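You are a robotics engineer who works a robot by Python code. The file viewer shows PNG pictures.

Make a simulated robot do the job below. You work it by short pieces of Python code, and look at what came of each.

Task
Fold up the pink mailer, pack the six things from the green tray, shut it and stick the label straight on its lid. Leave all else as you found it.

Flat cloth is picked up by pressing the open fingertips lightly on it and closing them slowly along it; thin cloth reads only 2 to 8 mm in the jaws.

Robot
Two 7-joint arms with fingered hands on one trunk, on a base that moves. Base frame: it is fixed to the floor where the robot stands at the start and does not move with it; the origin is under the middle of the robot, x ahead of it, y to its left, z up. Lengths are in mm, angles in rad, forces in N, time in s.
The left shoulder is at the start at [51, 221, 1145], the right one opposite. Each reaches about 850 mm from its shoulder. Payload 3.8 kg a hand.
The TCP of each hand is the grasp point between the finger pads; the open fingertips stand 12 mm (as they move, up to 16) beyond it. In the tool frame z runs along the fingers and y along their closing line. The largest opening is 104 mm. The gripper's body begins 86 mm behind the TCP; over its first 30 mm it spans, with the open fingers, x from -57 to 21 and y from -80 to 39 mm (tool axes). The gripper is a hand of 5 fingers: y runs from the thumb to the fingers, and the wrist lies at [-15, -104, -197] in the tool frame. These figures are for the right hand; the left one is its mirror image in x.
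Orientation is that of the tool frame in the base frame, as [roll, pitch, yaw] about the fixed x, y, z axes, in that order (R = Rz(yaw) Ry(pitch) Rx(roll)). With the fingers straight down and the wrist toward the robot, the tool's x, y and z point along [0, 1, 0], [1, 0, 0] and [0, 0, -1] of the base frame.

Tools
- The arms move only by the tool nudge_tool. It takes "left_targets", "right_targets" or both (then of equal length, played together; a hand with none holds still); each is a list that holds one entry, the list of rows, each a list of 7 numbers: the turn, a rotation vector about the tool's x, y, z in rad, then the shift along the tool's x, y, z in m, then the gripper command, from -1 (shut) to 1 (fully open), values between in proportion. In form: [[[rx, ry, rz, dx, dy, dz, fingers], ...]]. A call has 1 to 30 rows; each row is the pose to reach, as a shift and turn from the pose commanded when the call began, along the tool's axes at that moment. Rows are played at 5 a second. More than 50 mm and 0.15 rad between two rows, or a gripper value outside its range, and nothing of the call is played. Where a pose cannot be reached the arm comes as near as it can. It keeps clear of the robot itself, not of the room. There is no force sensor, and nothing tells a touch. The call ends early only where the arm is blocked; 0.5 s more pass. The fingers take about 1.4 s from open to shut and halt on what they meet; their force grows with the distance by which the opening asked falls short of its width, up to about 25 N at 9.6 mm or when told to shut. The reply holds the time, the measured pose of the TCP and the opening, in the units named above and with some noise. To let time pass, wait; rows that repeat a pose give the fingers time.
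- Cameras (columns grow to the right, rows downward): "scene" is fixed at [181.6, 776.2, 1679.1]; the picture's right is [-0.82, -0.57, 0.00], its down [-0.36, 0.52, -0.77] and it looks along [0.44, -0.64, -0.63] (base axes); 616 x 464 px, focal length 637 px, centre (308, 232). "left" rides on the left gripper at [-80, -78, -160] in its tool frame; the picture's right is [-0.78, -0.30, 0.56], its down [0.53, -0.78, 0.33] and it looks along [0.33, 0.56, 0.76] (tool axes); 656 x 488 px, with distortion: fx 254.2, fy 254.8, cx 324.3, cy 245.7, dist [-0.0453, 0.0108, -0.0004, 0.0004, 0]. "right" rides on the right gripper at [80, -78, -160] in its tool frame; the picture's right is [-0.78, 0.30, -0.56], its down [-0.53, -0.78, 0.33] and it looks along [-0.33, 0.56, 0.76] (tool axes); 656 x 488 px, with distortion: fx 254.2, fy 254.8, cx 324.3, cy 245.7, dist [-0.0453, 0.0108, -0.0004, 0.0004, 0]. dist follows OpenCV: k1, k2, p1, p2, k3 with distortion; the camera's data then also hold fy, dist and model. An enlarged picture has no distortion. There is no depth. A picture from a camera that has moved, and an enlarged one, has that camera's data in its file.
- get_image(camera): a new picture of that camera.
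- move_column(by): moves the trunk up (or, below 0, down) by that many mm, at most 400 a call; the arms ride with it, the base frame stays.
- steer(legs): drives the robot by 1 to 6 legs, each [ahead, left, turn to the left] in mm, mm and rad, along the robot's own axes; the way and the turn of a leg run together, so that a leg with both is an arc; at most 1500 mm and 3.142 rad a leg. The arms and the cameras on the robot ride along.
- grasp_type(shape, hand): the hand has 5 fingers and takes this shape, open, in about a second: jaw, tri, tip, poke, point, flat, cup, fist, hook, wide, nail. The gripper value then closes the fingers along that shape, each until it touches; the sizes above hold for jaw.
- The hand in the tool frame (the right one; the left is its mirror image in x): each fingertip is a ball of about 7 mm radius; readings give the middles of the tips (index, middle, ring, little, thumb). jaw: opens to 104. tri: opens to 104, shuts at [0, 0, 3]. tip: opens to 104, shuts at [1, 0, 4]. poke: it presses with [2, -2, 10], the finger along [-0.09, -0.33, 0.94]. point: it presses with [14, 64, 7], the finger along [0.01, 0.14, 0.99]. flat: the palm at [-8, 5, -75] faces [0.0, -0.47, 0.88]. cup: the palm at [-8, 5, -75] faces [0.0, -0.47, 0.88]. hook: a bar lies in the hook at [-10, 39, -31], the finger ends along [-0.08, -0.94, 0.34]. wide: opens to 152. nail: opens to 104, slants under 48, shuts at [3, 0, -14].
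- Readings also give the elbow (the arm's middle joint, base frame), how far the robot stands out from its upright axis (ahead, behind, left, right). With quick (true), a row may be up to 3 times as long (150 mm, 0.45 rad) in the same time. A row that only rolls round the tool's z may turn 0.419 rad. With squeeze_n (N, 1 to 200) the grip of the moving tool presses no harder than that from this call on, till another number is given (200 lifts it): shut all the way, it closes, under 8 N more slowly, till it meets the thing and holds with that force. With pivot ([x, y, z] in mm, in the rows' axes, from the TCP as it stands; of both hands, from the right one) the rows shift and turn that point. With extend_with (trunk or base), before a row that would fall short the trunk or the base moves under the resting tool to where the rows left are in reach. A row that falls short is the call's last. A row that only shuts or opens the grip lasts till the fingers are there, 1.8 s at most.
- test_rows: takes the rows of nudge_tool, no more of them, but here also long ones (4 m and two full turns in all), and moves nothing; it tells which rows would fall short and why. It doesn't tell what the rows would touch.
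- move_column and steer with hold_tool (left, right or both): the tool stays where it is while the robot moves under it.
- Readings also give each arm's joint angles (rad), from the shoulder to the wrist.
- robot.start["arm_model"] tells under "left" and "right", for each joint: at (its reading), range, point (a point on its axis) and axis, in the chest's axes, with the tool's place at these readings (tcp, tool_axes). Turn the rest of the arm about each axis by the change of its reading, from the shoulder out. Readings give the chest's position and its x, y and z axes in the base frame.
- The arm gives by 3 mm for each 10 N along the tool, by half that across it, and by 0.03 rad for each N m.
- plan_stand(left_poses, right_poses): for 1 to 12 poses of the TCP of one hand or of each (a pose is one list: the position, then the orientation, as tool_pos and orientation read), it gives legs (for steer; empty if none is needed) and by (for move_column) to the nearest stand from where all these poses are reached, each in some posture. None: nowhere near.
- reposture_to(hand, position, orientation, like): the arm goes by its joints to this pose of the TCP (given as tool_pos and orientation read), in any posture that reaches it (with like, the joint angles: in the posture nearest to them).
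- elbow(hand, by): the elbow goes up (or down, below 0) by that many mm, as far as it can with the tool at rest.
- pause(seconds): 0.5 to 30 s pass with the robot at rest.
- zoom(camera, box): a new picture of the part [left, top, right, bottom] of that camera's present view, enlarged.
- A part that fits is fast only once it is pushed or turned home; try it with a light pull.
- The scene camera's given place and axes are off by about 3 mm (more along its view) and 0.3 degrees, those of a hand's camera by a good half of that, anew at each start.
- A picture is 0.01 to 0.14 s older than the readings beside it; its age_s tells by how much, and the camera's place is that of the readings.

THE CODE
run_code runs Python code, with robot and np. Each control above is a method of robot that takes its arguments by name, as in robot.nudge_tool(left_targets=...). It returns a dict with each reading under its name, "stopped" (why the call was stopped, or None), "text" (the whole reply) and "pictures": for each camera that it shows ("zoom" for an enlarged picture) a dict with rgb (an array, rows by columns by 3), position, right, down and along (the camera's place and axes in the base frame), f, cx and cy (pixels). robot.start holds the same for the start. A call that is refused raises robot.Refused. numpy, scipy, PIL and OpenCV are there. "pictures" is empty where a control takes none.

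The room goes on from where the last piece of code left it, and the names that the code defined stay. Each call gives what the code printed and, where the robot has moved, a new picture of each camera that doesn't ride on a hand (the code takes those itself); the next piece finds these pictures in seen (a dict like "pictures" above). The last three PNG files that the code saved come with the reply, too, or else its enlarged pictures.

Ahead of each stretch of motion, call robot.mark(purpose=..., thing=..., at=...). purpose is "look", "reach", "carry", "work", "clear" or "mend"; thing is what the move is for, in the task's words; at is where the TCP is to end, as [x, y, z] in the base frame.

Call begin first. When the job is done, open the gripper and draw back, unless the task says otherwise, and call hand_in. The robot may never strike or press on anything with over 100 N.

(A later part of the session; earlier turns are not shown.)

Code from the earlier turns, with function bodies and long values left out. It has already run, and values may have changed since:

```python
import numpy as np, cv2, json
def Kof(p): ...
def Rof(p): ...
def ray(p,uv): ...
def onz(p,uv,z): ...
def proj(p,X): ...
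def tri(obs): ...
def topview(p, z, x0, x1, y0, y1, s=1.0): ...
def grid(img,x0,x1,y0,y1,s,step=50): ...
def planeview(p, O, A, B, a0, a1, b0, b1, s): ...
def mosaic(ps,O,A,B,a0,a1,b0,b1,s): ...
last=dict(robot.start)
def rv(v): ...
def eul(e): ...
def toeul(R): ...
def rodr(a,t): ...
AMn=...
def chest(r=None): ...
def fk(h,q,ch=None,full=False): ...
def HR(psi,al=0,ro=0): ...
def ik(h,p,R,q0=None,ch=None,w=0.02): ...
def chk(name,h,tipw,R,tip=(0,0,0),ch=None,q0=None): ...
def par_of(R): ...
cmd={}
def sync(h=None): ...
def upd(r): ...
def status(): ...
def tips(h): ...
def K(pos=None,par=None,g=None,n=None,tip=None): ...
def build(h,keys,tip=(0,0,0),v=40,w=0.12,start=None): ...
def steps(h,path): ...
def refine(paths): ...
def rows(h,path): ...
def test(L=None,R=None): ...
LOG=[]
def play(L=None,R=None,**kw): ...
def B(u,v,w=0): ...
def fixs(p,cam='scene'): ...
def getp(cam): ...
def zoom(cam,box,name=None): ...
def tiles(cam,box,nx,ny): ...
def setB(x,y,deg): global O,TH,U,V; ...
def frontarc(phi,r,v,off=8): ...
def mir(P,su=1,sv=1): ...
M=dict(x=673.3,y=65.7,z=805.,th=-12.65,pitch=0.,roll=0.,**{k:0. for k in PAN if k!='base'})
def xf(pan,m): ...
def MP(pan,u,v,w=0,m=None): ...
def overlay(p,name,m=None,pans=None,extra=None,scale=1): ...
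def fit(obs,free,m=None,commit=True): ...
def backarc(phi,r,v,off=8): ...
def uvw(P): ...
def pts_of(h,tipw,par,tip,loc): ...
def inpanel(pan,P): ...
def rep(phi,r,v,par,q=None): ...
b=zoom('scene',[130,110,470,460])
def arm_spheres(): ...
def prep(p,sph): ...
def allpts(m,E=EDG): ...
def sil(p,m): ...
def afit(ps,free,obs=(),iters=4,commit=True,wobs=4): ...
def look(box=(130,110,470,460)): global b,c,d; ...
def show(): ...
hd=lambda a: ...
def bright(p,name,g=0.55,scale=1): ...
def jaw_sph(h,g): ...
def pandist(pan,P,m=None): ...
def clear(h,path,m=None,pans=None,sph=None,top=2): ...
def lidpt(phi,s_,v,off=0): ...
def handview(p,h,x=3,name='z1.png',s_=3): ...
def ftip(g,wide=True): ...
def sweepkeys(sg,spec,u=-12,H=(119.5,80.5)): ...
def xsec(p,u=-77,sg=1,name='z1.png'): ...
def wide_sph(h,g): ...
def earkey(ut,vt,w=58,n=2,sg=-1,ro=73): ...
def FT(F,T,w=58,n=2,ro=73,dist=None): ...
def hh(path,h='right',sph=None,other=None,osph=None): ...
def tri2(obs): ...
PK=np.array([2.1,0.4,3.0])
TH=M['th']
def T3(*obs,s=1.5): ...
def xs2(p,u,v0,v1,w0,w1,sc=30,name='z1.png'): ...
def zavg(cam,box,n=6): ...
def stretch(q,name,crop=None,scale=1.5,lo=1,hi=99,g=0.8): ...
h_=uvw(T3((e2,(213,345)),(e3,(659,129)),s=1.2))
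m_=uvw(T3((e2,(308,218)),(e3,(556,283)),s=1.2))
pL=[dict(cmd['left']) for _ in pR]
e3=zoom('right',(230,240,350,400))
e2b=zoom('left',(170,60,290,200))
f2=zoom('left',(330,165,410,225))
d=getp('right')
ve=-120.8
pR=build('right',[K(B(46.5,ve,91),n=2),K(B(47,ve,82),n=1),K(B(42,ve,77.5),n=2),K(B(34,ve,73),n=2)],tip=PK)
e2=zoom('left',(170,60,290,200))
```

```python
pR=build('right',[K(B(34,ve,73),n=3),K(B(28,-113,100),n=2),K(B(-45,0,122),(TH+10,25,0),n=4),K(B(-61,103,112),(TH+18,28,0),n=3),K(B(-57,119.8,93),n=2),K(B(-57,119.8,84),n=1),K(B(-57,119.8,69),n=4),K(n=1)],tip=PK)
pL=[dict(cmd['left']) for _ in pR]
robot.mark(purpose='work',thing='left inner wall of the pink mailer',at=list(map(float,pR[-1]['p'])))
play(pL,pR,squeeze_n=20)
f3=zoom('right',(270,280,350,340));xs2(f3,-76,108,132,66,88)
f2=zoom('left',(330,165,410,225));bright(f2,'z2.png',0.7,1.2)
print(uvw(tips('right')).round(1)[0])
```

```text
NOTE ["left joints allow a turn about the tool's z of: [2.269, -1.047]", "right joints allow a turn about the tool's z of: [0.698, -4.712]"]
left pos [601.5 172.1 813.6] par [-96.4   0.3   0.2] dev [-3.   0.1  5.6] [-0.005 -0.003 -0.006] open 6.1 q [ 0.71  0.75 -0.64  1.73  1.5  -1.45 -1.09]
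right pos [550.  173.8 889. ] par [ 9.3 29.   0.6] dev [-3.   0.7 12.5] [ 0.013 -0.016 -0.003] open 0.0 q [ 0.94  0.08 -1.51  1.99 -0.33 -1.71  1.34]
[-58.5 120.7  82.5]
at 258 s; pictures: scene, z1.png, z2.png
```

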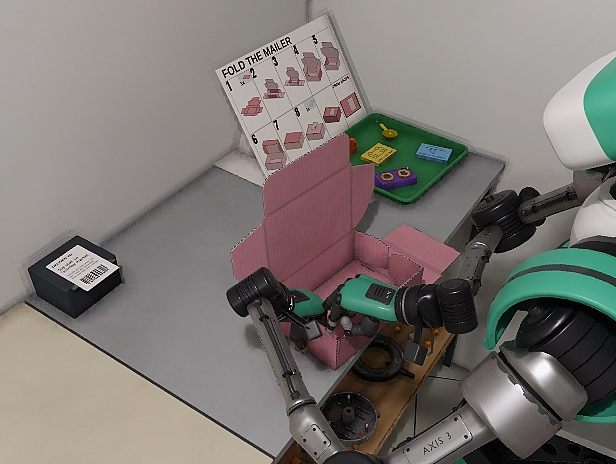

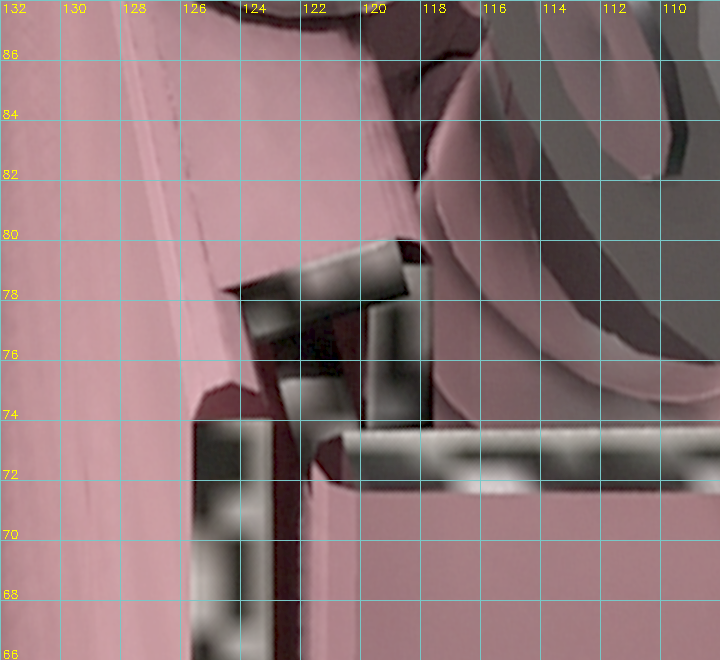

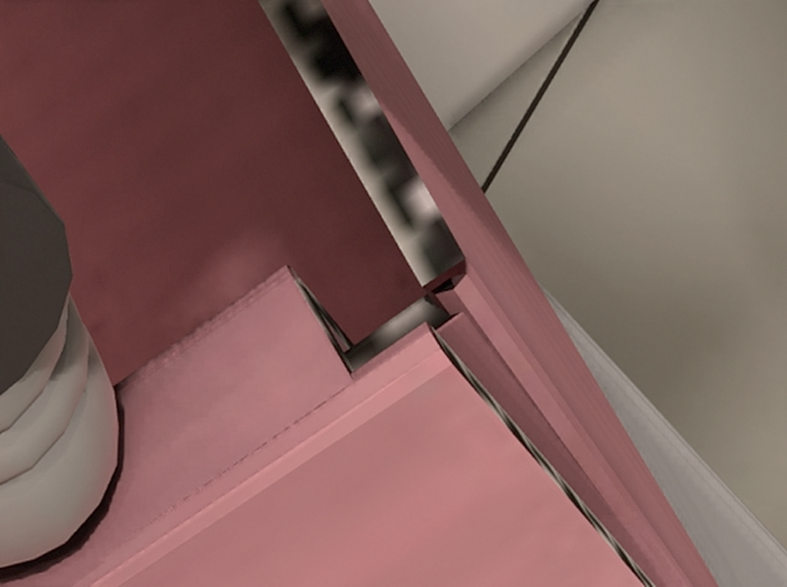

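```python
print(uvw(tips('left')).round(1))
f3a=f3
c0=cmd['left']
pL=build('left',[K(c0['p']+[0,0,5],g=-0.85,n=2),K(c0['p']+[0,0,7],g=-0.62,n=3),K(n=2)])
robot.mark(purpose='work',thing='left inner wall of the pink mailer',at=list(map(float,pL[-1]['p'])))
play(pL,None)
f3=zoom('right',(270,280,350,340));xs2(f3,-76,108,132,66,88)
f2=zoom('left',(330,165,410,225));bright(f2,'z2.png',0.7,1.2)
e3=zoom('right',(230,220,370,360));bright(e3,'z3.png',0.6,1.5)
print(uvw(tips('left')).round(1));print(last['left_fingertips'])
```

```text
[[-14.8 114.5   4.5]
 [  1.  114.    5.9]
 [ 17.9 114.4   8.6]
 [ 32.1 114.6  20.6]
 [-10.4 132.3   6.4]]
NOTE ["left joints allow a turn about the tool's z of: [2.269, -1.222]"]
left pos [600.7 172.9 815.4] par [-96.1  -0.1   0.2] dev [-3.8  0.9  0.4] [ 0.002 -0.004 -0.001] open 28.4 q [ 0.71  0.76 -0.63  1.74  1.49 -1.45 -1.08]
right pos [550.5 174.3 888.6] par [ 9.3 29.   0.6] dev [-2.5  1.2 12.1] [ 0.013 -0.016 -0.003] open 0.0 q [ 0.94  0.08 -1.51  1.99 -0.33 -1.71  1.34]
[[-15.9 103.6   7. ]
 [  1.6 103.8   6. ]
 [ 17.6 103.6  10.6]
 [ 31.8 101.7  22.9]
 [-11.6 146.2   7.3]]
[[-6.0, 20.3, 3.3], [11.5, 20.9, 4.4], [27.5, 21.8, -0.1], [41.7, 24.2, -12.4], [0.1, -22.0, 3.2]]
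at 261 s; pictures: scene, z1.png, z2.png, z3.png
```

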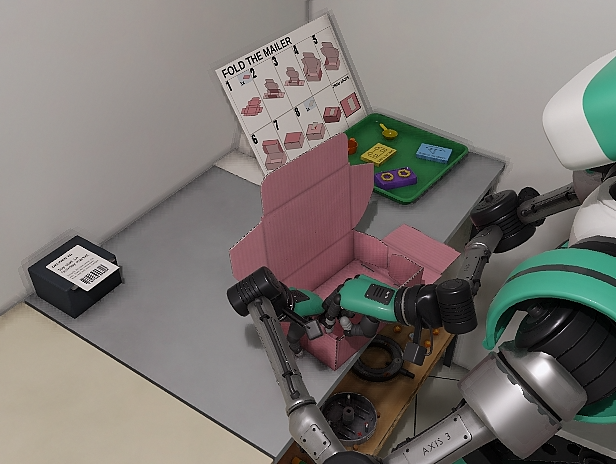

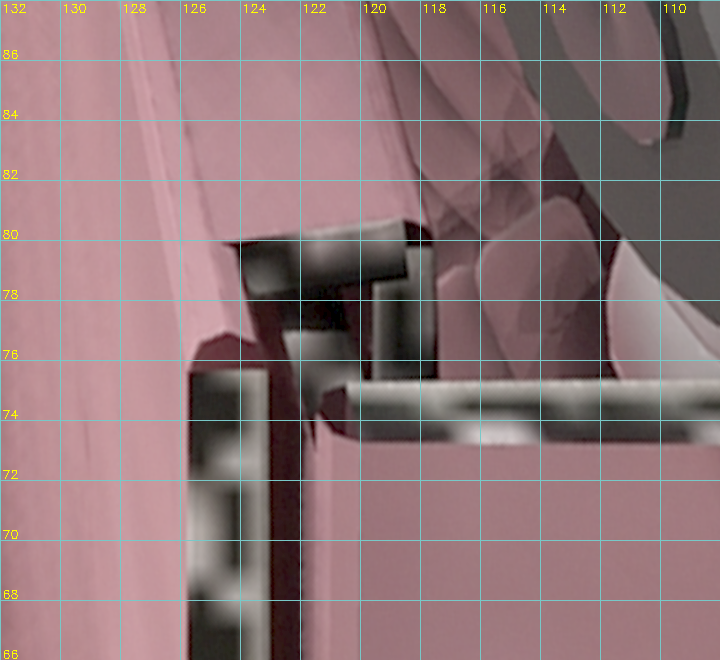

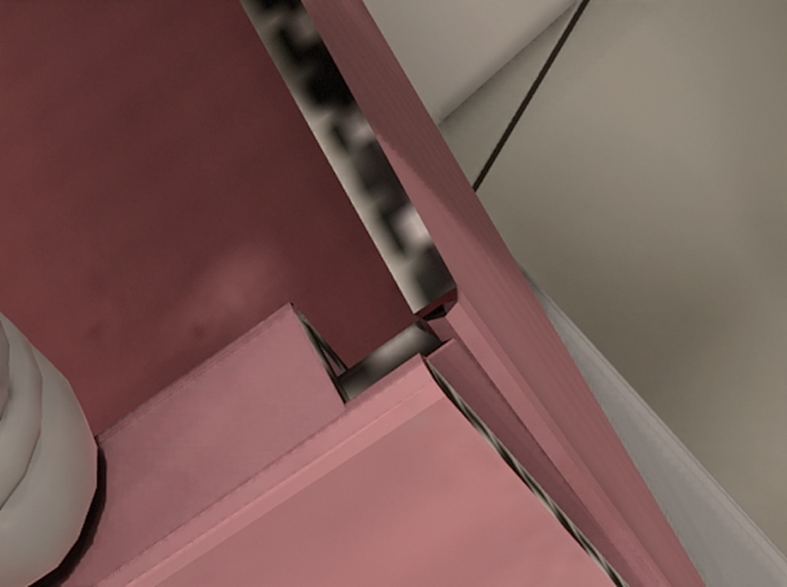

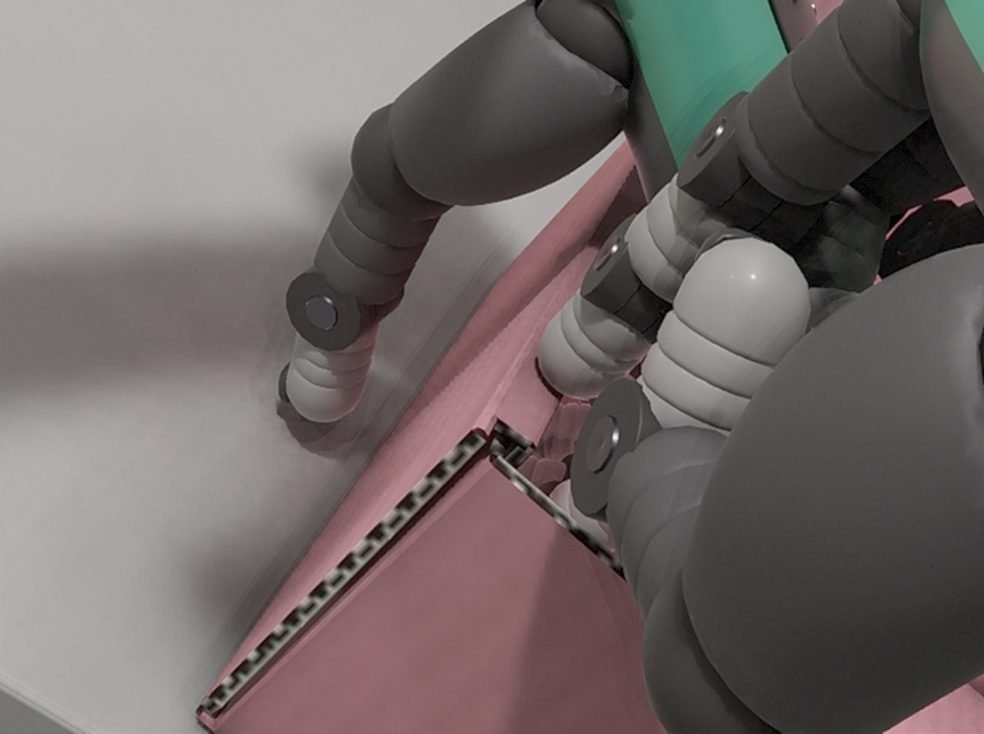

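```python
pR=build('right',[K(B(-57,119.8,84),n=2),K(B(-58,112,104),n=2)],tip=PK)
robot.mark(purpose='clear',thing='left wall of the pink mailer',at=list(map(float,pR[-1]['p'])))
play(None,pR)
d=getp('right');uv=proj(d,[B(-76,120,78)])[0];print(uv)
f3=zoom('right',(uv[0]-40,uv[1]-30,uv[0]+40,uv[1]+30));xs2(f3,-76,108,132,66,88)
f2=zoom('left',(330,165,410,225));bright(f2,'z2.png',0.7,1.2)
e3=zoom('right',(210,230,370,390));bright(e3,'z3.png',0.6,1.5)
print(last['left_fingertips'])
```

```text
NOTE ["right joints allow a turn about the tool's z of: [0.698, -4.712]"]
left pos [602.2 173.6 815.1] par [-96.1  -0.1   0.1] dev [-2.3  1.6  0.1] [ 0.002 -0.002 -0.001] open 28.4 q [ 0.71  0.76 -0.63  1.74  1.49 -1.45 -1.08]
right pos [550.7 164.9 914.2] par [ 9.4 28.   0.1] dev [-0.1 -0.6  2.7] [ 0.001  0.    -0.001] open 0.0 q [ 0.97  0.09 -1.46  2.05 -0.28 -1.77  1.29]
[276.032 315.611]
[[-6.0, 20.3, 3.3], [11.5, 20.9, 4.4], [27.5, 21.8, -0.1], [41.7, 24.2, -12.4], [0.1, -22.0, 3.2]]
at 262 s; pictures: scene, z1.png, z2.png, z3.png
```

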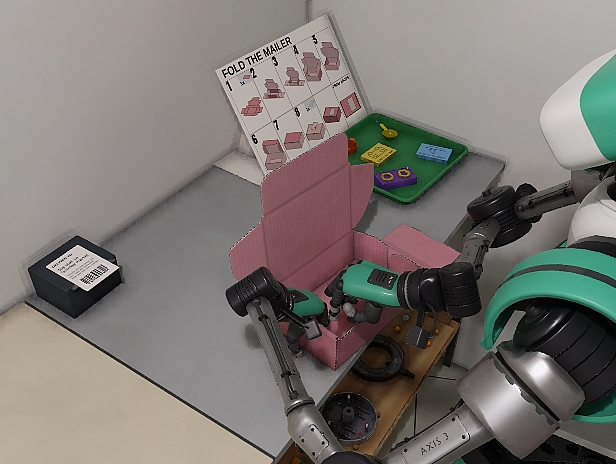

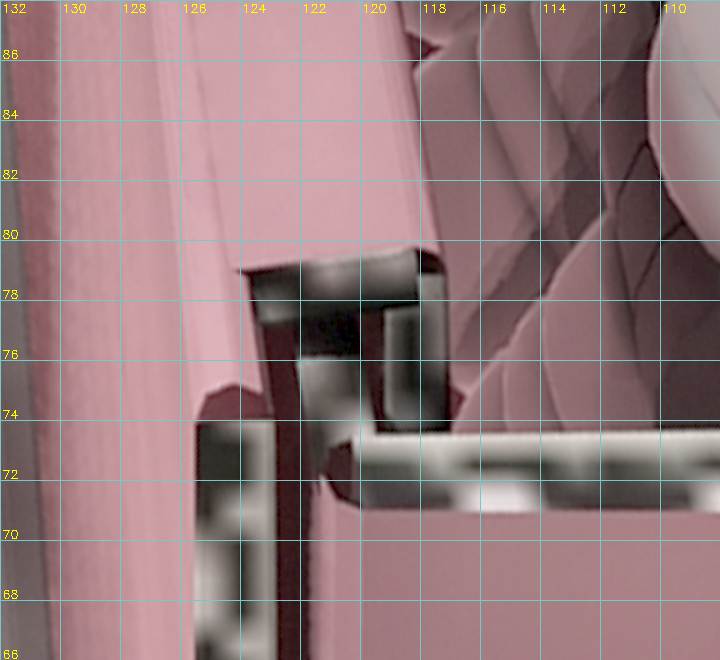

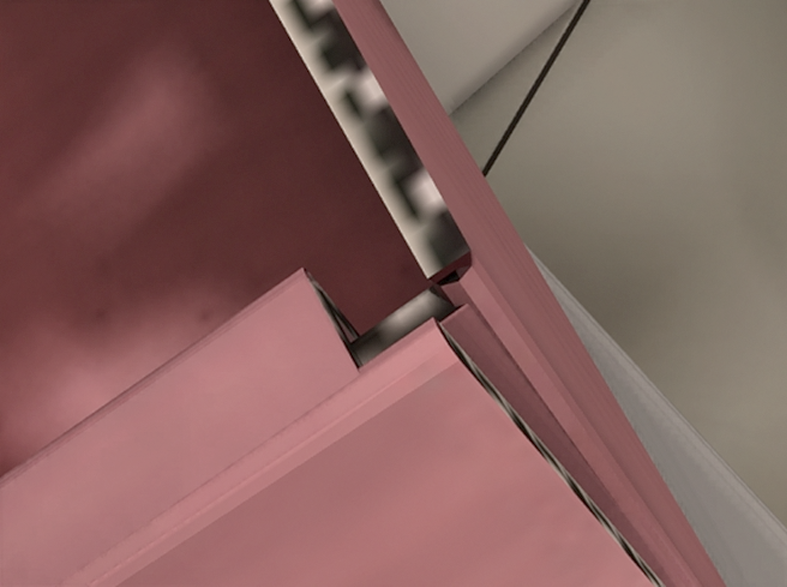

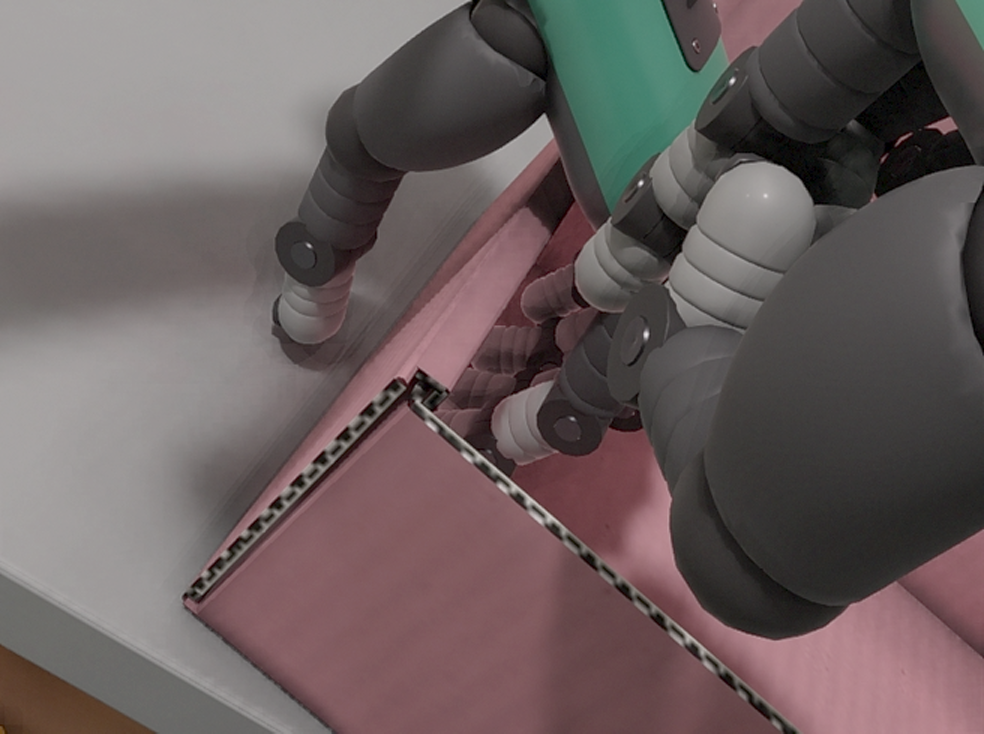

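```python
M.update(x=593.8,y=50.4,front=89.5,back=84.5,lid=0,tuck=1,oL=90,sL=83,iL=97,ebR=82,efR=85);setB(M['x'],M['y'],M['th']);TH=M['th']
print(uvw(cmd['left']['p']),uvw(cmd['right']['p']))
def flat_sph(h,g=1):
    S=[];nm=[]
    T=FLT
    for i in range(4):
        kn=np.array([[6,22,-72],[-12,22,-72],[-29,20,-72],[-45,16,-74]][i],float);t=np.array(T[i],float)
        for f_,r_,n_,up in((0,12,'kn',0),(.25,10,'prox',3),(.5,10,'mid',5),(.75,9,'dist',4),(1,7.5,'tip',0)):
            S.append([*(kn+(t-kn)*f_+np.array([0,.53,-.85])*up),r_]);nm.append(f'f{i}{n_}')
    tb=np.array([5,-42,-88.]);t=np.array(T[4],float)
    for f_,r_,n_ in((0,18,'thbase'),(.35,15,'thprox'),(.7,11,'thmid'),(1,8,'thtip')):
        S.append([*(tb+(t-tb)*f_),r_]);nm.append(n_)
    S+=[[-5,-10,-95,27],[-33,-10,-95,25],[-15,-50,-130,38],[-15,-104,-197,50],[80,-78,-160,28]];nm+=['palm1','palm2','body','wrist','cam']
    S=np.array(S,float)
    if h=='left': S[:,0]*=-1
    return S,nm
FLT=[[14,102,-21],[-10.8,105.9,-19.3],[-33,100,-22],[-54,82,-33],[42,25,-45]]
for l in LOG:
    if '_shape: flat' in l:
        ls=l.split('\n');i=[j for j,x in enumerate(ls) if '_shape: flat' in x][0];print(ls[i],ls[i+1]);break
```

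```text
[ -7.43  121.844  10.   ] [-59.536 107.461 106.461]
left_shape: flat left_fingertips: [[-11.1, 93.0, -20.1], [10.8, 105.6, -18.8], [33.4, 97.5, -24.3], [54.3, 73.2, -33.0], [-40.7, 56.6, -46.5]]
at 262 s; pictures: none, as the robot has not moved
```

```python
FLT=[[11.1,93,-20.1],[-10.8,105.6,-18.8],[-33.4,97.5,-24.3],[-54.3,73.2,-33],[40.7,56.6,-46.5]]
FTR=np.array(FLT[1])
q=None
for nm,p,par in [('pre',(470,-262,850),(60,20,0)),('low',(468,-250,786),(65,25,0)),('under',(483,-186,788),(65,25,0)),('30',B(-60,-122.3-138*np.cos(.52)-4,138*np.sin(.52)-8),(70,22,0)),('60',B(-20,-122.3-69-7,115),(80,14,0)),('90',B(-12,-131,137),(TH+90,6,0)),('180',B(-12,-64,89),(TH+90,-18,0))]:
    q=chk(nm,'right',p,HR(*par),FTR,q0=q)
s=getp('scene')
for px in [(505,161),(311,160),(487,196)]: print(px,onz(s,px,803).round())
pR=build('right',[K(B(-62,40,125),(TH+25,26,0),n=3),K(B(-85,-150,125),(35,22,0),n=5),K((440,-335,895),(60,20,0),tip=(0,0,0),n=6)],tip=PK)
pL=build('left',[K(n=2),K(B(-8,120,55),g=-0.62,n=2),K(B(-10,116,98),g=-0.66,n=2),K(B(-13,75,100),g=-1,n=2),K(B(-15,55,55),(TH-90,0,0),n=2),K(B(-15,55,14),n=2),K(B(-15,55,1),n=2)])
print(len(pL),len(pR));test(pL,pR)
clear('left',pL,sph=wide_sph,pans=['oL','sL','iL','front','lid','flL'])
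```

```text
pre                    err   0.0  0.00 q [ 0.96  1.97 -1.71  2.02 -0.09  0.76  0.86] elbow [ 137. -476. 1201.] wrist [ 344. -488.  946.]
low                    err   0.0  0.00 q [ 0.93  1.68 -1.83  1.76  0.08  0.86  0.6 ] elbow [ 193. -489. 1143.] wrist [ 359. -493.  859.]
under                  err   0.0  0.00 q [ 0.94  1.64 -1.81  1.92  0.09  0.66  0.61] elbow [ 202. -489. 1135.] wrist [ 374. -429.  861.]
30                     err   0.0  0.00 q [ 0.92  1.8  -1.52  2.06 -0.26  0.72  1.06] elbow [ 176. -487. 1174.] wrist [ 412. -431.  952.]
60                     err   0.0  0.00 q [ 1.06  1.65 -1.26  2.05 -0.74  0.91  1.69] elbow [ 212. -489. 1149.] wrist [ 506. -387. 1042.]
90                     err   0.0  0.00 q [ 1.21  1.46 -1.2   2.14 -1.09  0.98  2.18] elbow [ 259. -483. 1126.] wrist [ 533. -303. 1098.]
180                    err   0.0  0.00 q [ 1.71  1.03 -1.62  2.12 -1.48  1.21  2.78] elbow [ 377. -431. 1144.] wrist [ 555. -155. 1129.]
(505, 161) [ 540. -610.  803.]
(311, 160) [ 943. -338.  803.]
(487, 196) [ 519. -444.  803.]
14 14
14 rows; right hand would fall short: row 5, 6, 7, 8, 9, 10, 11, 12, 13, 14 (row 5: joint 4 at its end (1 is at the shoulder); short by 26.0 mm and 0.052 rad; another posture of the arm reaches the last pose; with extend_with the robot looks for a place from which the rows are in reach)
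left fingertips at the last pose, as now bent (base frame): [[575.0, 88.0, 802.0], [592.0, 85.0, 802.0], [608.0, 82.0, 806.0], [622.0, 77.0, 818.0], [587.0, 129.0, 803.0]]
right fingertips at the last pose, as now bent (base frame): [[436.0, -333.0, 894.0], [435.0, -357.0, 939.0], [446.0, -370.0, 946.0], [455.0, -379.0, 951.0], [424.0, -347.0, 934.0]]
0 [ -7. 122.  10.] [(2, 'oL', 'palm1'), (2, 'sL', 'palm1')] low 804 f1tip
1 [ -7. 122.  10.] [(2, 'oL', 'palm1'), (2, 'sL', 'palm1')] low 804 f1tip
2 [ -8. 121.  27.] [(8, 'iL', 'f1tip'), (11, 'oL', 'thtip')] low 821 f1tip
3 [ -8. 120.  55.] [(9, 'iL', 'f1tip'), (10, 'oL', 'thtip')] low 848 f1tip
4 [ -9. 119.  82.] [(8, 'oL', 'thtip'), (8, 'sL', 'thtip')] low 875 f1tip
5 [-10. 116.  98.] [(14, 'oL', 'thtip'), (14, 'sL', 'thtip')] low 892 f1tip
6 [-12.  98.  99.] [(11, 'iL', 'thtip'), (11, 'sL', 'thtip')] low 893 f1tip
7 [-13.  75. 100.] [(30, 'iL', 'thtip'), (30, 'sL', 'thtip')] low 894 f0tip
8 [-14.  62.  83.] [(34, 'iL', 'thdist'), (34, 'sL', 'thdist')] low 876 f0tip
9 [-15.  55.  55.] [(26, 'iL', 'thmid'), (26, 'sL', 'thmid')] low 848 f0tip
10 [-15.  55.  32.] [(17, 'iL', 'thprox'), (17, 'sL', 'thprox')] low 825 f0tip
11 [-15.  55.  14.] [(13, 'iL', 'thprox'), (13, 'sL', 'thprox')] low 808 f0tip
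12 [-15.  55.   5.] [(6, 'iL', 'thbase'), (6, 'sL', 'thbase')] low 799 f0tip
13 [-15.  55.   1.] [(4, 'iL', 'thbase'), (4, 'sL', 'thbase')] low 794 f0tip
at 262 s; pictures: scene
```

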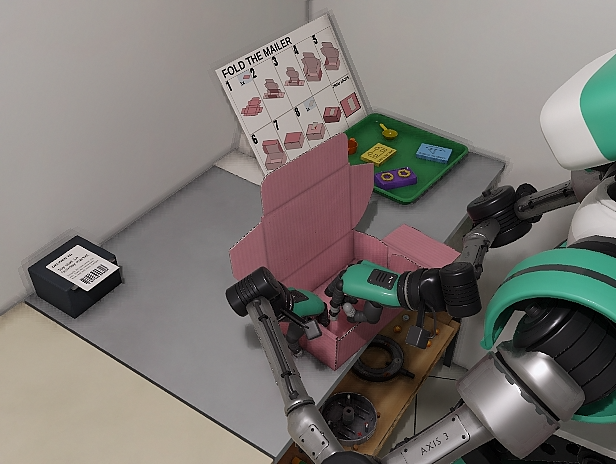

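```python
pR=build('right',[K(B(-50,60,122),(TH+36,24,0),n=2),K(B(-30,-30,122),(48,16,0),n=4),K(B(-35,-200,118),(60,12,0),n=5),K((452,-345,885),(62,20,0),tip=(0,0,0),n=5)],tip=PK)
pL=build('left',[K(n=3),K(B(-8,120,55),g=-0.62,n=2),K(B(-10,116,98),g=-0.66,n=2),K(B(-13,75,100),g=-1,n=2),K(B(-15,50,55),(TH-90,0,0),n=2),K(B(-15,50,14),n=3),K(B(-15,50,1),n=2)])
print(len(pL),len(pR));test(pL,pR)
def hh2(pL,pR,sL=wide_sph,sR=jaw_sph):
    for i,(a_,b_) in enumerate(zip(pL,pR)):
        A,na=sL('left',a_['g']);Bq,nb=sR('right',b_['g']);PA=a_['p']+A[:,:3]@a_['R'].T;PB=b_['p']+Bq[:,:3]@b_['R'].T
        D=np.linalg.norm(PA[:,None]-PB[None],axis=2)-A[:,3][:,None]-Bq[:,3][None];i_,j_=np.unravel_index(D.argmin(),D.shape)
        print(i,round(D.min()),na[i_],nb[j_],end=' | ')
    print()
def poke_sph(h,g=1):
    S=[[2,0,3,7.5],[4,8,-17,9],[6,17,-38,10],[6,21,-56,10],[6,22,-72,12],[-10,-4,-47,8],[-11,12,-38,9],[-11,30,-42,10],[-12,22,-72,12],[-24.5,-7,-55,8],[-28,26,-42,10],[-29,20,-72,12],[-37,-9,-61,8],[-43,18,-48,9],[-45,16,-74,12],[5,-3,-41,8],[5,-28,-35,11],[4,-42,-58,14],[5,-42,-88,18],[-5,-10,-95,27],[-33,-10,-95,25],[-15,-50,-130,38],[-15,-104,-197,50],[80,-78,-160,28]]
    nm=['f0tip','f0dist','f0mid','f0prox','f0kn','f1tip','f1dist','f1mid','f1kn','f2tip','f2mid','f2kn','f3tip','f3mid','f3kn','thtip','thdist','thmid','thbase','palm1','palm2','body','wrist','cam']
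    S=np.array(S,float)
    if h=='left': S[:,0]*=-1
    return S,nm
hh2(pL,pR,sR=poke_sph)
clear('right',pR,sph=poke_sph,top=1)
```

```text
16 16
17 rows; every row is in reach
left fingertips at the last pose, as now bent (base frame): [[574.0, 83.0, 802.0], [591.0, 80.0, 802.0], [608.0, 77.0, 806.0], [621.0, 72.0, 818.0], [587.0, 124.0, 803.0]]
right fingertips at the last pose, as now bent (base frame): [[448.0, -343.0, 884.0], [448.0, -367.0, 929.0], [459.0, -379.0, 936.0], [468.0, -388.0, 941.0], [436.0, -357.0, 924.0]]
0 36 f0kn f0tip | 1 48 f0kn f0tip | 2 61 f0kn f0tip | 3 71 f0kn f0tip | 4 78 f0mid f0tip | 5 93 f0mid f0dist | 6 115 f0mid f0mid | 7 131 f0mid f1mid | 8 145 f0mid f1mid | 9 165 f0kn f1mid | 10 197 f0kn f1mid | 11 237 f0kn f1mid | 12 279 f0kn f1mid | 13 322 f0kn f1mid | 14 367 f0kn f1mid | 15 415 f0kn f1mid | 
0 [-55.  82. 119.] [(38, 'front', 'f0tip')] low 913 f0tip
1 [-50.  57. 125.] [(46, 'front', 'f0tip')] low 919 f0tip
2 [-45.  35. 125.] [(48, 'front', 'f0tip')] low 919 f0tip
3 [-39.  14. 125.] [(52, 'front', 'f0tip')] low 919 f0tip
4 [-34.  -8. 125.] [(56, 'front', 'f0tip')] low 919 f0tip
5 [-29. -32. 125.] [(59, 'front', 'f0tip')] low 919 f0tip
6 [-26. -61. 125.] [(61, 'front', 'f0tip')] low 919 f0tip
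7 [-26. -93. 124.] [(51, 'efR', 'f0tip')] low 919 f0tip
8 [ -28. -128.  123.] [(40, 'efR', 'f0tip')] low 918 f0tip
9 [ -30. -164.  122.] [(53, 'efR', 'f0tip')] low 917 f0tip
10 [ -33. -202.  121.] [(79, 'flR', 'f3mid')] low 915 f0tip
11 [ -38. -240.  118.] [(101, 'flR', 'f3mid')] low 912 f0tip
12 [ -46. -281.  111.] [(101, 'iR', 'f0tip')] low 906 f0tip
13 [ -56. -323.  102.] [(98, 'iR', 'f0tip')] low 897 f0tip
14 [ -68. -367.   92.] [(112, 'iR', 'f0tip')] low 886 f0tip
15 [ -82. -412.   80.] [(141, 'iR', 'f0tip')] low 875 f0tip
at 262 s; pictures: scene
```

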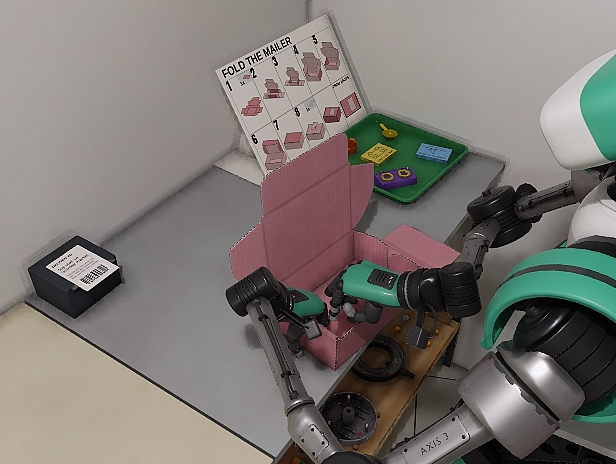

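```python
robot.mark(purpose='reach',thing='right side wall of the pink mailer',at=list(map(float,pR[-1]['p'])))
play(pL,pR,squeeze_n=200)
upd(robot.grasp_type(shape='flat',hand='right'));cmd['right']['g']=1
status();print(last['right_fingertips'],last['right_elbow'])
look((130,110,560,460));show();bright(d,'z1.png',0.7,1.5)
```

```text
NOTE ["left joints allow a turn about the tool's z of: [2.443, -2.793]", "right joints allow a turn about the tool's z of: [1.222, -2.269]"]
left pos [582.1 101.6 814.2] par [-98.7   0.2   0.2] dev [-4.3 -0.5  8.2] [-0.004 -0.002 -0.002] open 0.0 q [ 0.75  0.64 -0.74  1.79  1.41 -1.42 -0.96]
right pos [ 448.8 -343.1  885.8] par [61.8 20.4  0.2] dev [-3.2  1.9  0.8] [ 0.007 -0.    -0.003] open 0.0 q [ 1.36  2.08 -1.68  2.07  2.69 -0.94 -1.75]
left pos [582.3 101.5 814.2] par [-98.7   0.2   0.2] dev [-4.1 -0.6  8.2] [-0.004 -0.002 -0.002] open 0.0 q [ 0.75  0.64 -0.74  1.79  1.41 -1.42 -0.96]
right pos [ 446.9 -343.3  886.6] par [61.9 20.2  0.1] dev [-5.1  1.7  1.6] [ 0.004 -0.001 -0.002] open 0.0 q [ 1.36  2.08 -1.68  2.07  2.69 -0.94 -1.75]
[[10.8, 90.8, -18.2], [-11.2, 100.0, -12.5], [-30.6, 89.1, -16.4], [-55.3, 67.8, -28.6], [42.9, 54.3, -47.6]] [91.7, -468.0, 1180.3]
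at 267 s; pictures: scene, z2.png, z3.png, z1.png
```

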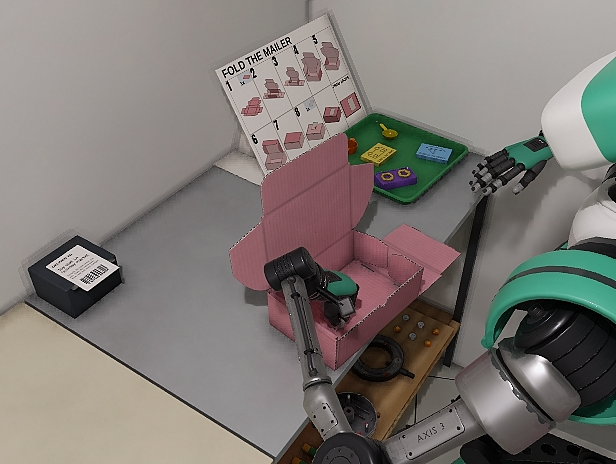

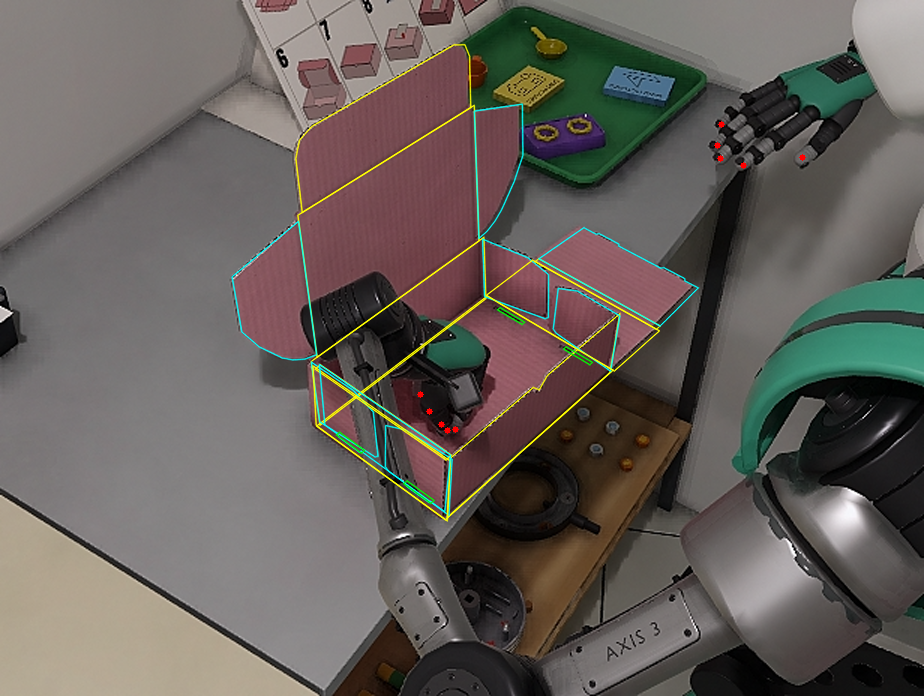

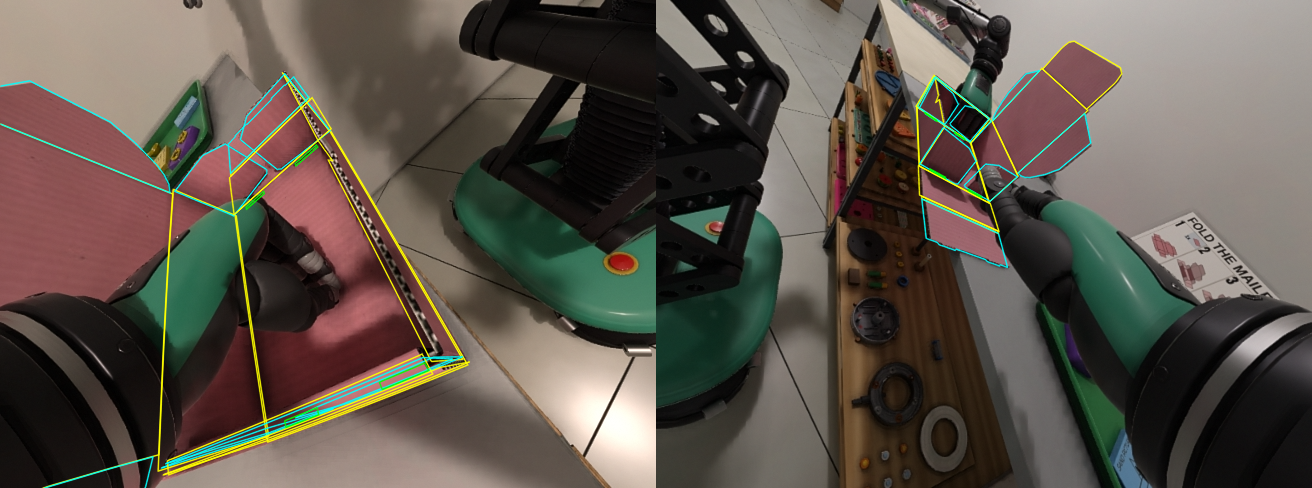

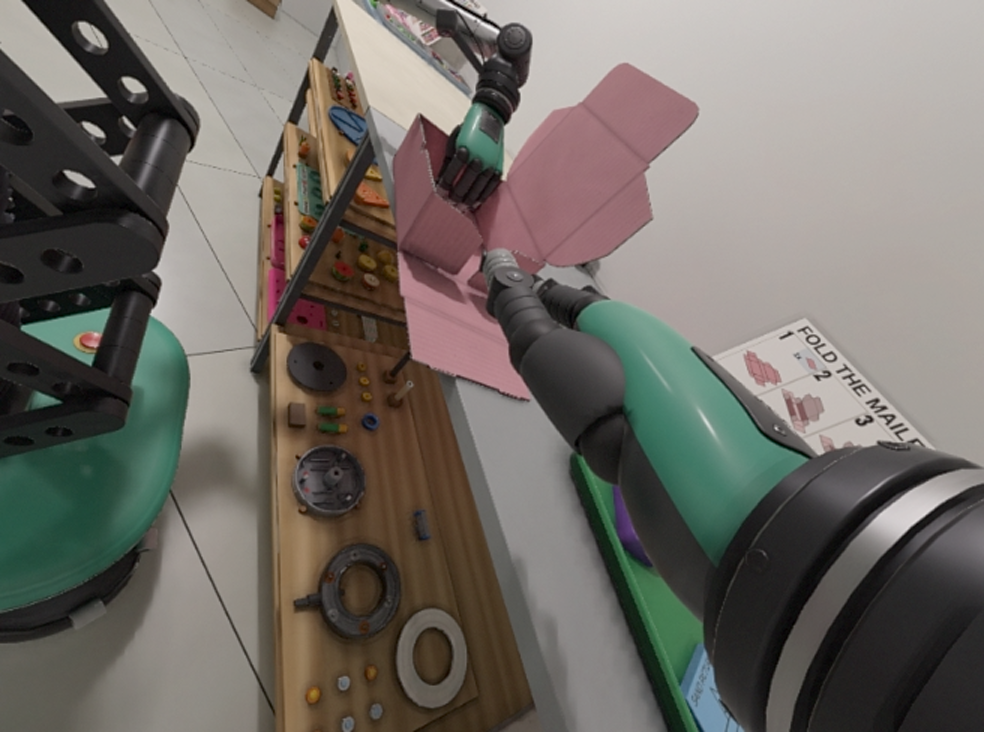

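```python
for nm,px in [('corner',(412,358)),('edge1',(457,377)),('edge2',(560,640)),('far corner',(531,400))]:
    print(nm,onz(d,(np.array(px)+.5)/1.5-.5,803.5).round())
print(AMn['right']['rng'].round(2).tolist())
def sidept(phi,r,u,off=8.5):
    a=np.radians(phi);return B(u,-(122.3+r*np.cos(a)+off*np.sin(a)),-1+r*np.sin(a)-off*np.cos(a))
kA=[K((470,-254,815),(64,24,0),n=3),K((471,-240,785),(65,25,0),n=2),K((484,-186,786),(65,25,0),n=3)]
kB=[K(sidept(14,134,-69),(66,24,0),n=2),K(sidept(32,136,-52),(71,21,0),n=3),K(sidept(55,138,-25),(78,14,0),n=3),K(sidept(75,138,-14),(TH+90,9,0),n=3),K(sidept(88,138,-12),(TH+90,6,0),n=2)]
pA=build('right',kA,tip=FTR);pB=build('right',kB,tip=FTR,start=pA[-1])
test(None,pA+pB)
clear('right',pA,sph=flat_sph,pans=['oR','iR'],top=1)
for s_ in pA+pB[:6]:
    S,nm=flat_sph('right');P=s_['p']+S[:,:3]@s_['R'].T
    dx=np.maximum(521-P[:,0],0);dz=np.maximum(P[:,2]-803,0);dd=np.hypot(dx,dz)-S[:,3];print(round(dd.min()),nm[dd.argmin()],end=' | ')
```

```text
corner [ 488. -217.  804.]
edge1 [ 534. -227.  804.]
edge2 [ 554. -444.  804.]
far corner [ 635. -238.  804.]
[[-1.15, 2.97], [-0.4, 2.57], [-2.57, 2.57], [0.03, 2.51], [-2.86, 2.86], [-2.01, 2.01], [-3.0, 3.0]]
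22 rows; right hand would fall short: row 6, 7, 8, 9 (row 6: joint 3, 5 at its end (1 is at the shoulder); short by 6.0 mm and 0.0 rad; another posture of the arm reaches the last pose; with extend_with the robot looks for a place from which the rows are in reach)
right fingertips at the last pose, as now bent (base frame): [[537.0, -93.0, 941.0], [559.0, -87.0, 937.0], [577.0, -101.0, 939.0], [599.0, -127.0, 949.0], [499.0, -127.0, 966.0]]
0 [ -98. -410.   25.] [(83, 'iR', 'f1tip')] low 875 f0tip
1 [-110. -406.  -20.] [(48, 'iR', 'f1tip')] low 832 thbase
2 [-114. -401.  -50.] [(29, 'iR', 'f1tip')] low 800 thbase
3 [-114. -395.  -72.] [(23, 'iR', 'f1tip')] low 778 thbase
4 [-114. -386.  -82.] [(21, 'iR', 'f1tip')] low 767 thbase
5 [-113. -373.  -82.] [(13, 'iR', 'f1tip')] low 767 thbase
6 [-112. -355.  -81.] [(9, 'iR', 'f2tip')] low 768 thbase
7 [-109. -331.  -81.] [(0, 'iR', 'f2dist')] low 768 thbase
78 f3tip | 40 f3tip | 22 f3tip | 19 f3tip | 18 f3tip | 16 f3tip | 11 f3tip | 5 f3tip | 5 f3tip | 19 f3tip | 33 f3tip | 46 f3tip | 60 f1tip | 74 f1tip |
at 267 s; pictures: scene
```

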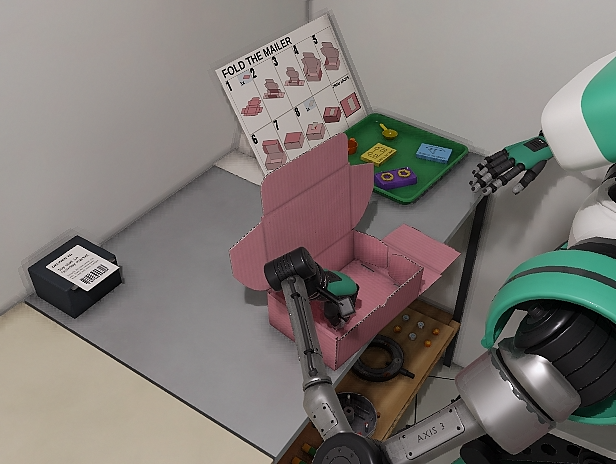

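```python
def tst(L=None,R=None,n=260):
    P=refine({h:p for h,p in(('left',L),('right',R)) if p});N=len(next(iter(P.values())))
    idx=np.unique(np.round(np.linspace(0,N-1,min(N,30))).astype(int))
    r=robot.test_rows(**{h+'_targets':[rows(h,[P[h][i] for i in idx])] for h in P});return r['text'].split('\n')[0][:n]
for psi,al,ro in [(65,18,0),(72,22,0),(80,22,0),(65,25,10),(65,25,-10),(58,22,0),(72,18,-8),(72,18,8)]:
    kA=[K((470,-254,815),(psi,al,ro),n=3),K((471,-240,785),n=2),K((486,-186,786),n=3)]
    pA=build('right',kA,tip=FTR)
    q,e,er=ik('right',pA[-1]['p'],pA[-1]['R'])
    print(psi,al,ro,tst(None,pA,120),q.round(2))
```

```text
65 18 0 every row is in reach [ 1.65  1.77 -2.36  2.01  2.71 -0.57 -2.05]
72 22 0 every row is in reach [ 1.81  1.65 -2.54  1.87  2.86 -0.72 -2.22]
80 22 0 every row is in reach [-0.46  1.39 -0.11  1.76  2.57 -0.92 -2.03]
65 25 10 right hand would fall short: row 6, 7, 8, 9 (row 6: joint 3, 5 at its end (1 is at the shoulder); short by 7.0 mm and 0. [ 1.82  1.71 -2.57  1.92  2.86 -0.7  -2.05]
65 25 -10 right hand would fall short: row 6, 7, 8, 9 (row 6: joint 3, 5 at its end (1 is at the shoulder); short by 10.0 mm and 0 [ 1.83  1.81 -2.57  2.    2.86 -0.56 -2.39]
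58 22 0 every row is in reach [ 1.79  1.85 -2.57  2.04  2.86 -0.5  -2.21]
72 18 -8 every row is in reach [ 1.66  1.73 -2.35  1.97  2.74 -0.6  -2.23]
72 18 8 every row is in reach [ 1.61  1.64 -2.29  1.88  2.7  -0.76 -1.93]
at 267 s; pictures: scene
```

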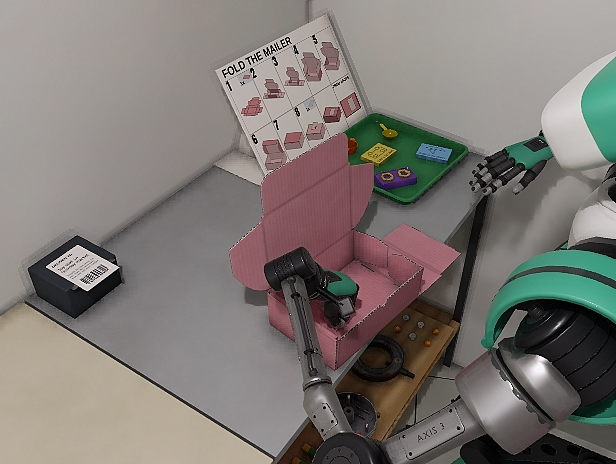

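```python
kA=[K((472,-254,815),(64,18,0),n=3),K((474,-240,784),(65,18,0),n=2),K((488,-186,784),n=3),K(sidept(10,134,-69),(66,18,0),n=2)]
pA=build('right',kA,tip=FTR);print(tst(None,pA))
robot.mark(purpose='work',thing='right side wall of the pink mailer',at=list(map(float,pA[-1]['p'])))
play(None,pA)
print(last['right_fingertips'],tips('right').round())
look((130,110,560,460));bright(b,'z2.png',0.7,1.5);e3=zoom('right',(220,130,420,300));bright(e3,'z1.png',0.7,1.5)
```

```text
every row is in reach
NOTE ["right joints allow a turn about the tool's z of: [1.396, -2.618]"]
left pos [582.5 101.4 814.2] par [-98.7   0.2   0.2] dev [-3.9 -0.7  8.2] [-0.004 -0.002 -0.002] open 0.0 q [ 0.75  0.64 -0.74  1.79  1.41 -1.42 -0.96]
right pos [ 434.6 -273.8  769.4] par [65.6 18.1 -0.3] dev [-4.7  0.5  1. ] [ 0.    -0.006 -0.007] open 0.0 q [ 1.44  1.85 -2.08  2.09  2.66 -0.63 -1.96]
[[11.1, 92.8, -21.9], [-10.8, 106.1, -19.4], [-31.7, 98.8, -23.5], [-55.1, 75.2, -36.1], [40.0, 56.4, -46.6]] [[ 458. -195.  819.]
 [ 483. -192.  821.]
 [ 499. -208.  823.]
 [ 509. -242.  827.]
 [ 414. -222.  831.]]
at 270 s; pictures: scene, z2.png, z1.png
```

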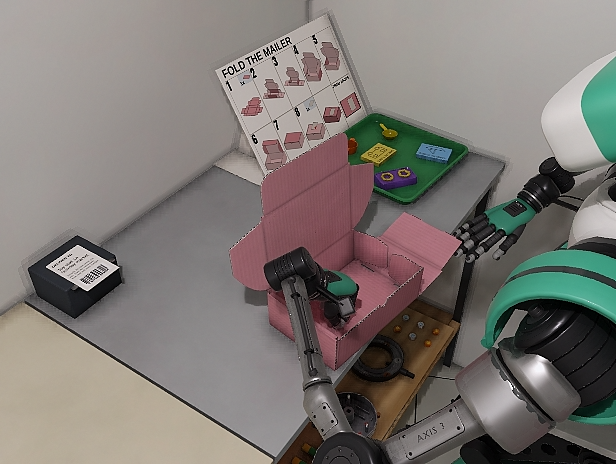

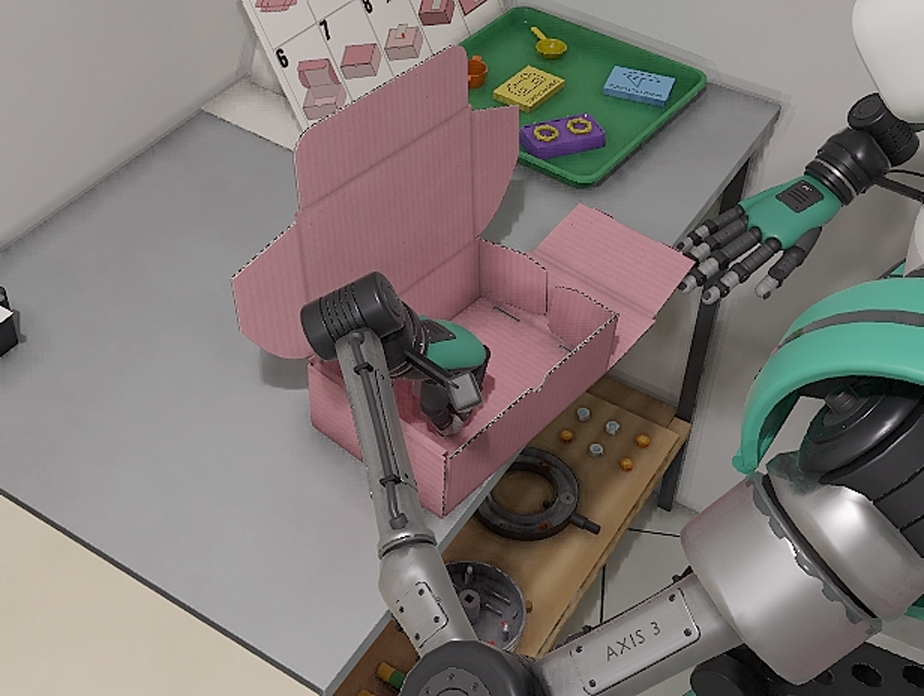

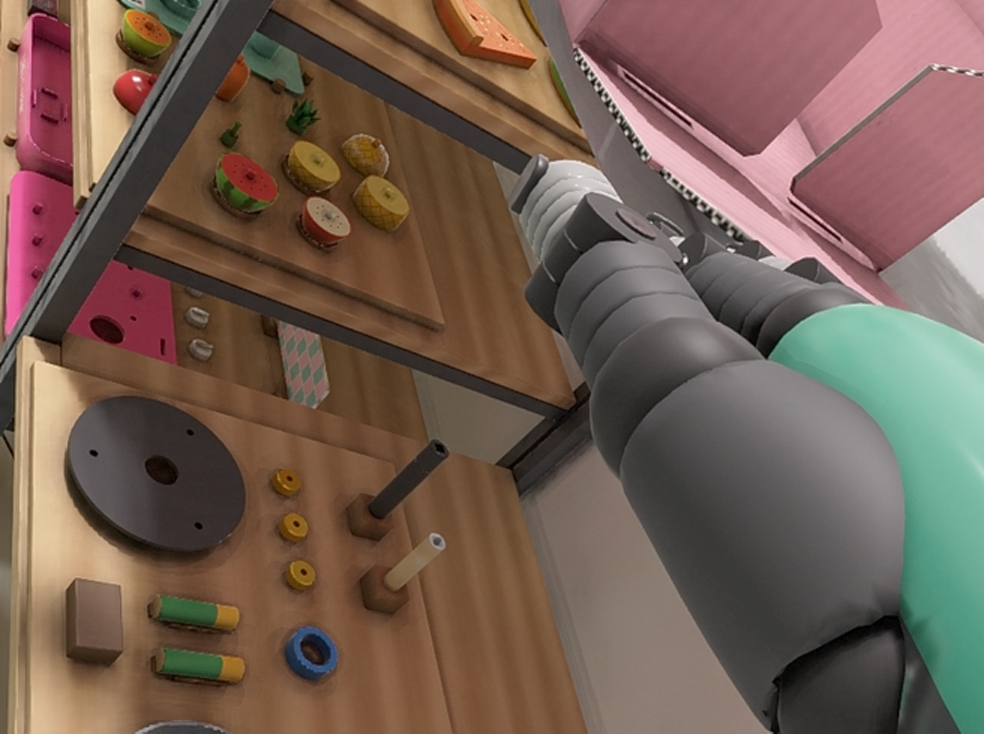

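```python
kB=[K(sidept(21,134,-46),(69,18,0),n=2),K(sidept(38,136,-28),(74,16,0),n=3),K(sidept(58,138,-16),(79,12,0),n=3),K(sidept(76,138,-10),(TH+90,8,0),n=3),K(sidept(88,138,-9),(TH+90,6,0),n=2)]
pB=build('right',kB,tip=FTR);print(tst(None,pB))
for s_ in pB[:6]:
    S,nm=flat_sph('right');P=s_['p']+S[:,:3]@s_['R'].T
    dx=np.maximum(521-P[:,0],0);dz=np.maximum(P[:,2]-803,0);dd=np.hypot(dx,dz)-S[:,3];print(round(dd.min()),nm[dd.argmin()],end=' | ')
clear('right',pB[-3:],sph=flat_sph,pans=['flR','lid','front'],top=1)
play(None,pB)
print(last['right_fingertips'],uvw(tips('right')).round())
look((130,110,560,460));bright(b,'z1.png',0.7,1.5);M.update(oR=88,ebR=90,efR=90);show()
```

```text
every row is in reach
24 f2tip | 35 f1tip | 46 f1tip | 58 f1tip | 70 f0tip | 82 f0tip | 0 [ -21. -266.   98.] [(51, 'flR', 'f3tip')] low 928 f0tip
1 [ -20. -253.  103.] [(48, 'flR', 'f3tip')] low 932 f0tip
2 [ -20. -239.  107.] [(48, 'flR', 'f3tip')] low 934 f0tip
NOTE ["right joints allow a turn about the tool's z of: [1.047, -2.618]"]
left pos [583.9 101.2 814.1] par [-98.5   0.2   0.2] dev [-2.5 -0.9  8.1] [-0.004 -0.003 -0.   ] open 0.0 q [ 0.75  0.64 -0.74  1.79  1.41 -1.42 -0.96]
right pos [ 537.1 -183.6  912.5] par [81.3  6.3  0. ] dev [-1.8 -0.9  0.6] [ 0.006 -0.001 -0.003] open 0.0 q [ 1.55  1.48 -1.54  2.13  2.1  -0.96 -0.99]
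[[11.9, 92.4, -19.8], [-10.8, 106.8, -21.0], [-31.7, 98.8, -23.5], [-55.1, 75.2, -36.1], [40.0, 56.4, -46.6]] [[ -33. -150.  137.]
 [ -10. -136.  140.]
 [  11. -144.  142.]
 [  34. -169.  152.]
 [ -61. -189.  160.]]
at 273 s; pictures: scene, z1.png, z2.png, z3.png
```

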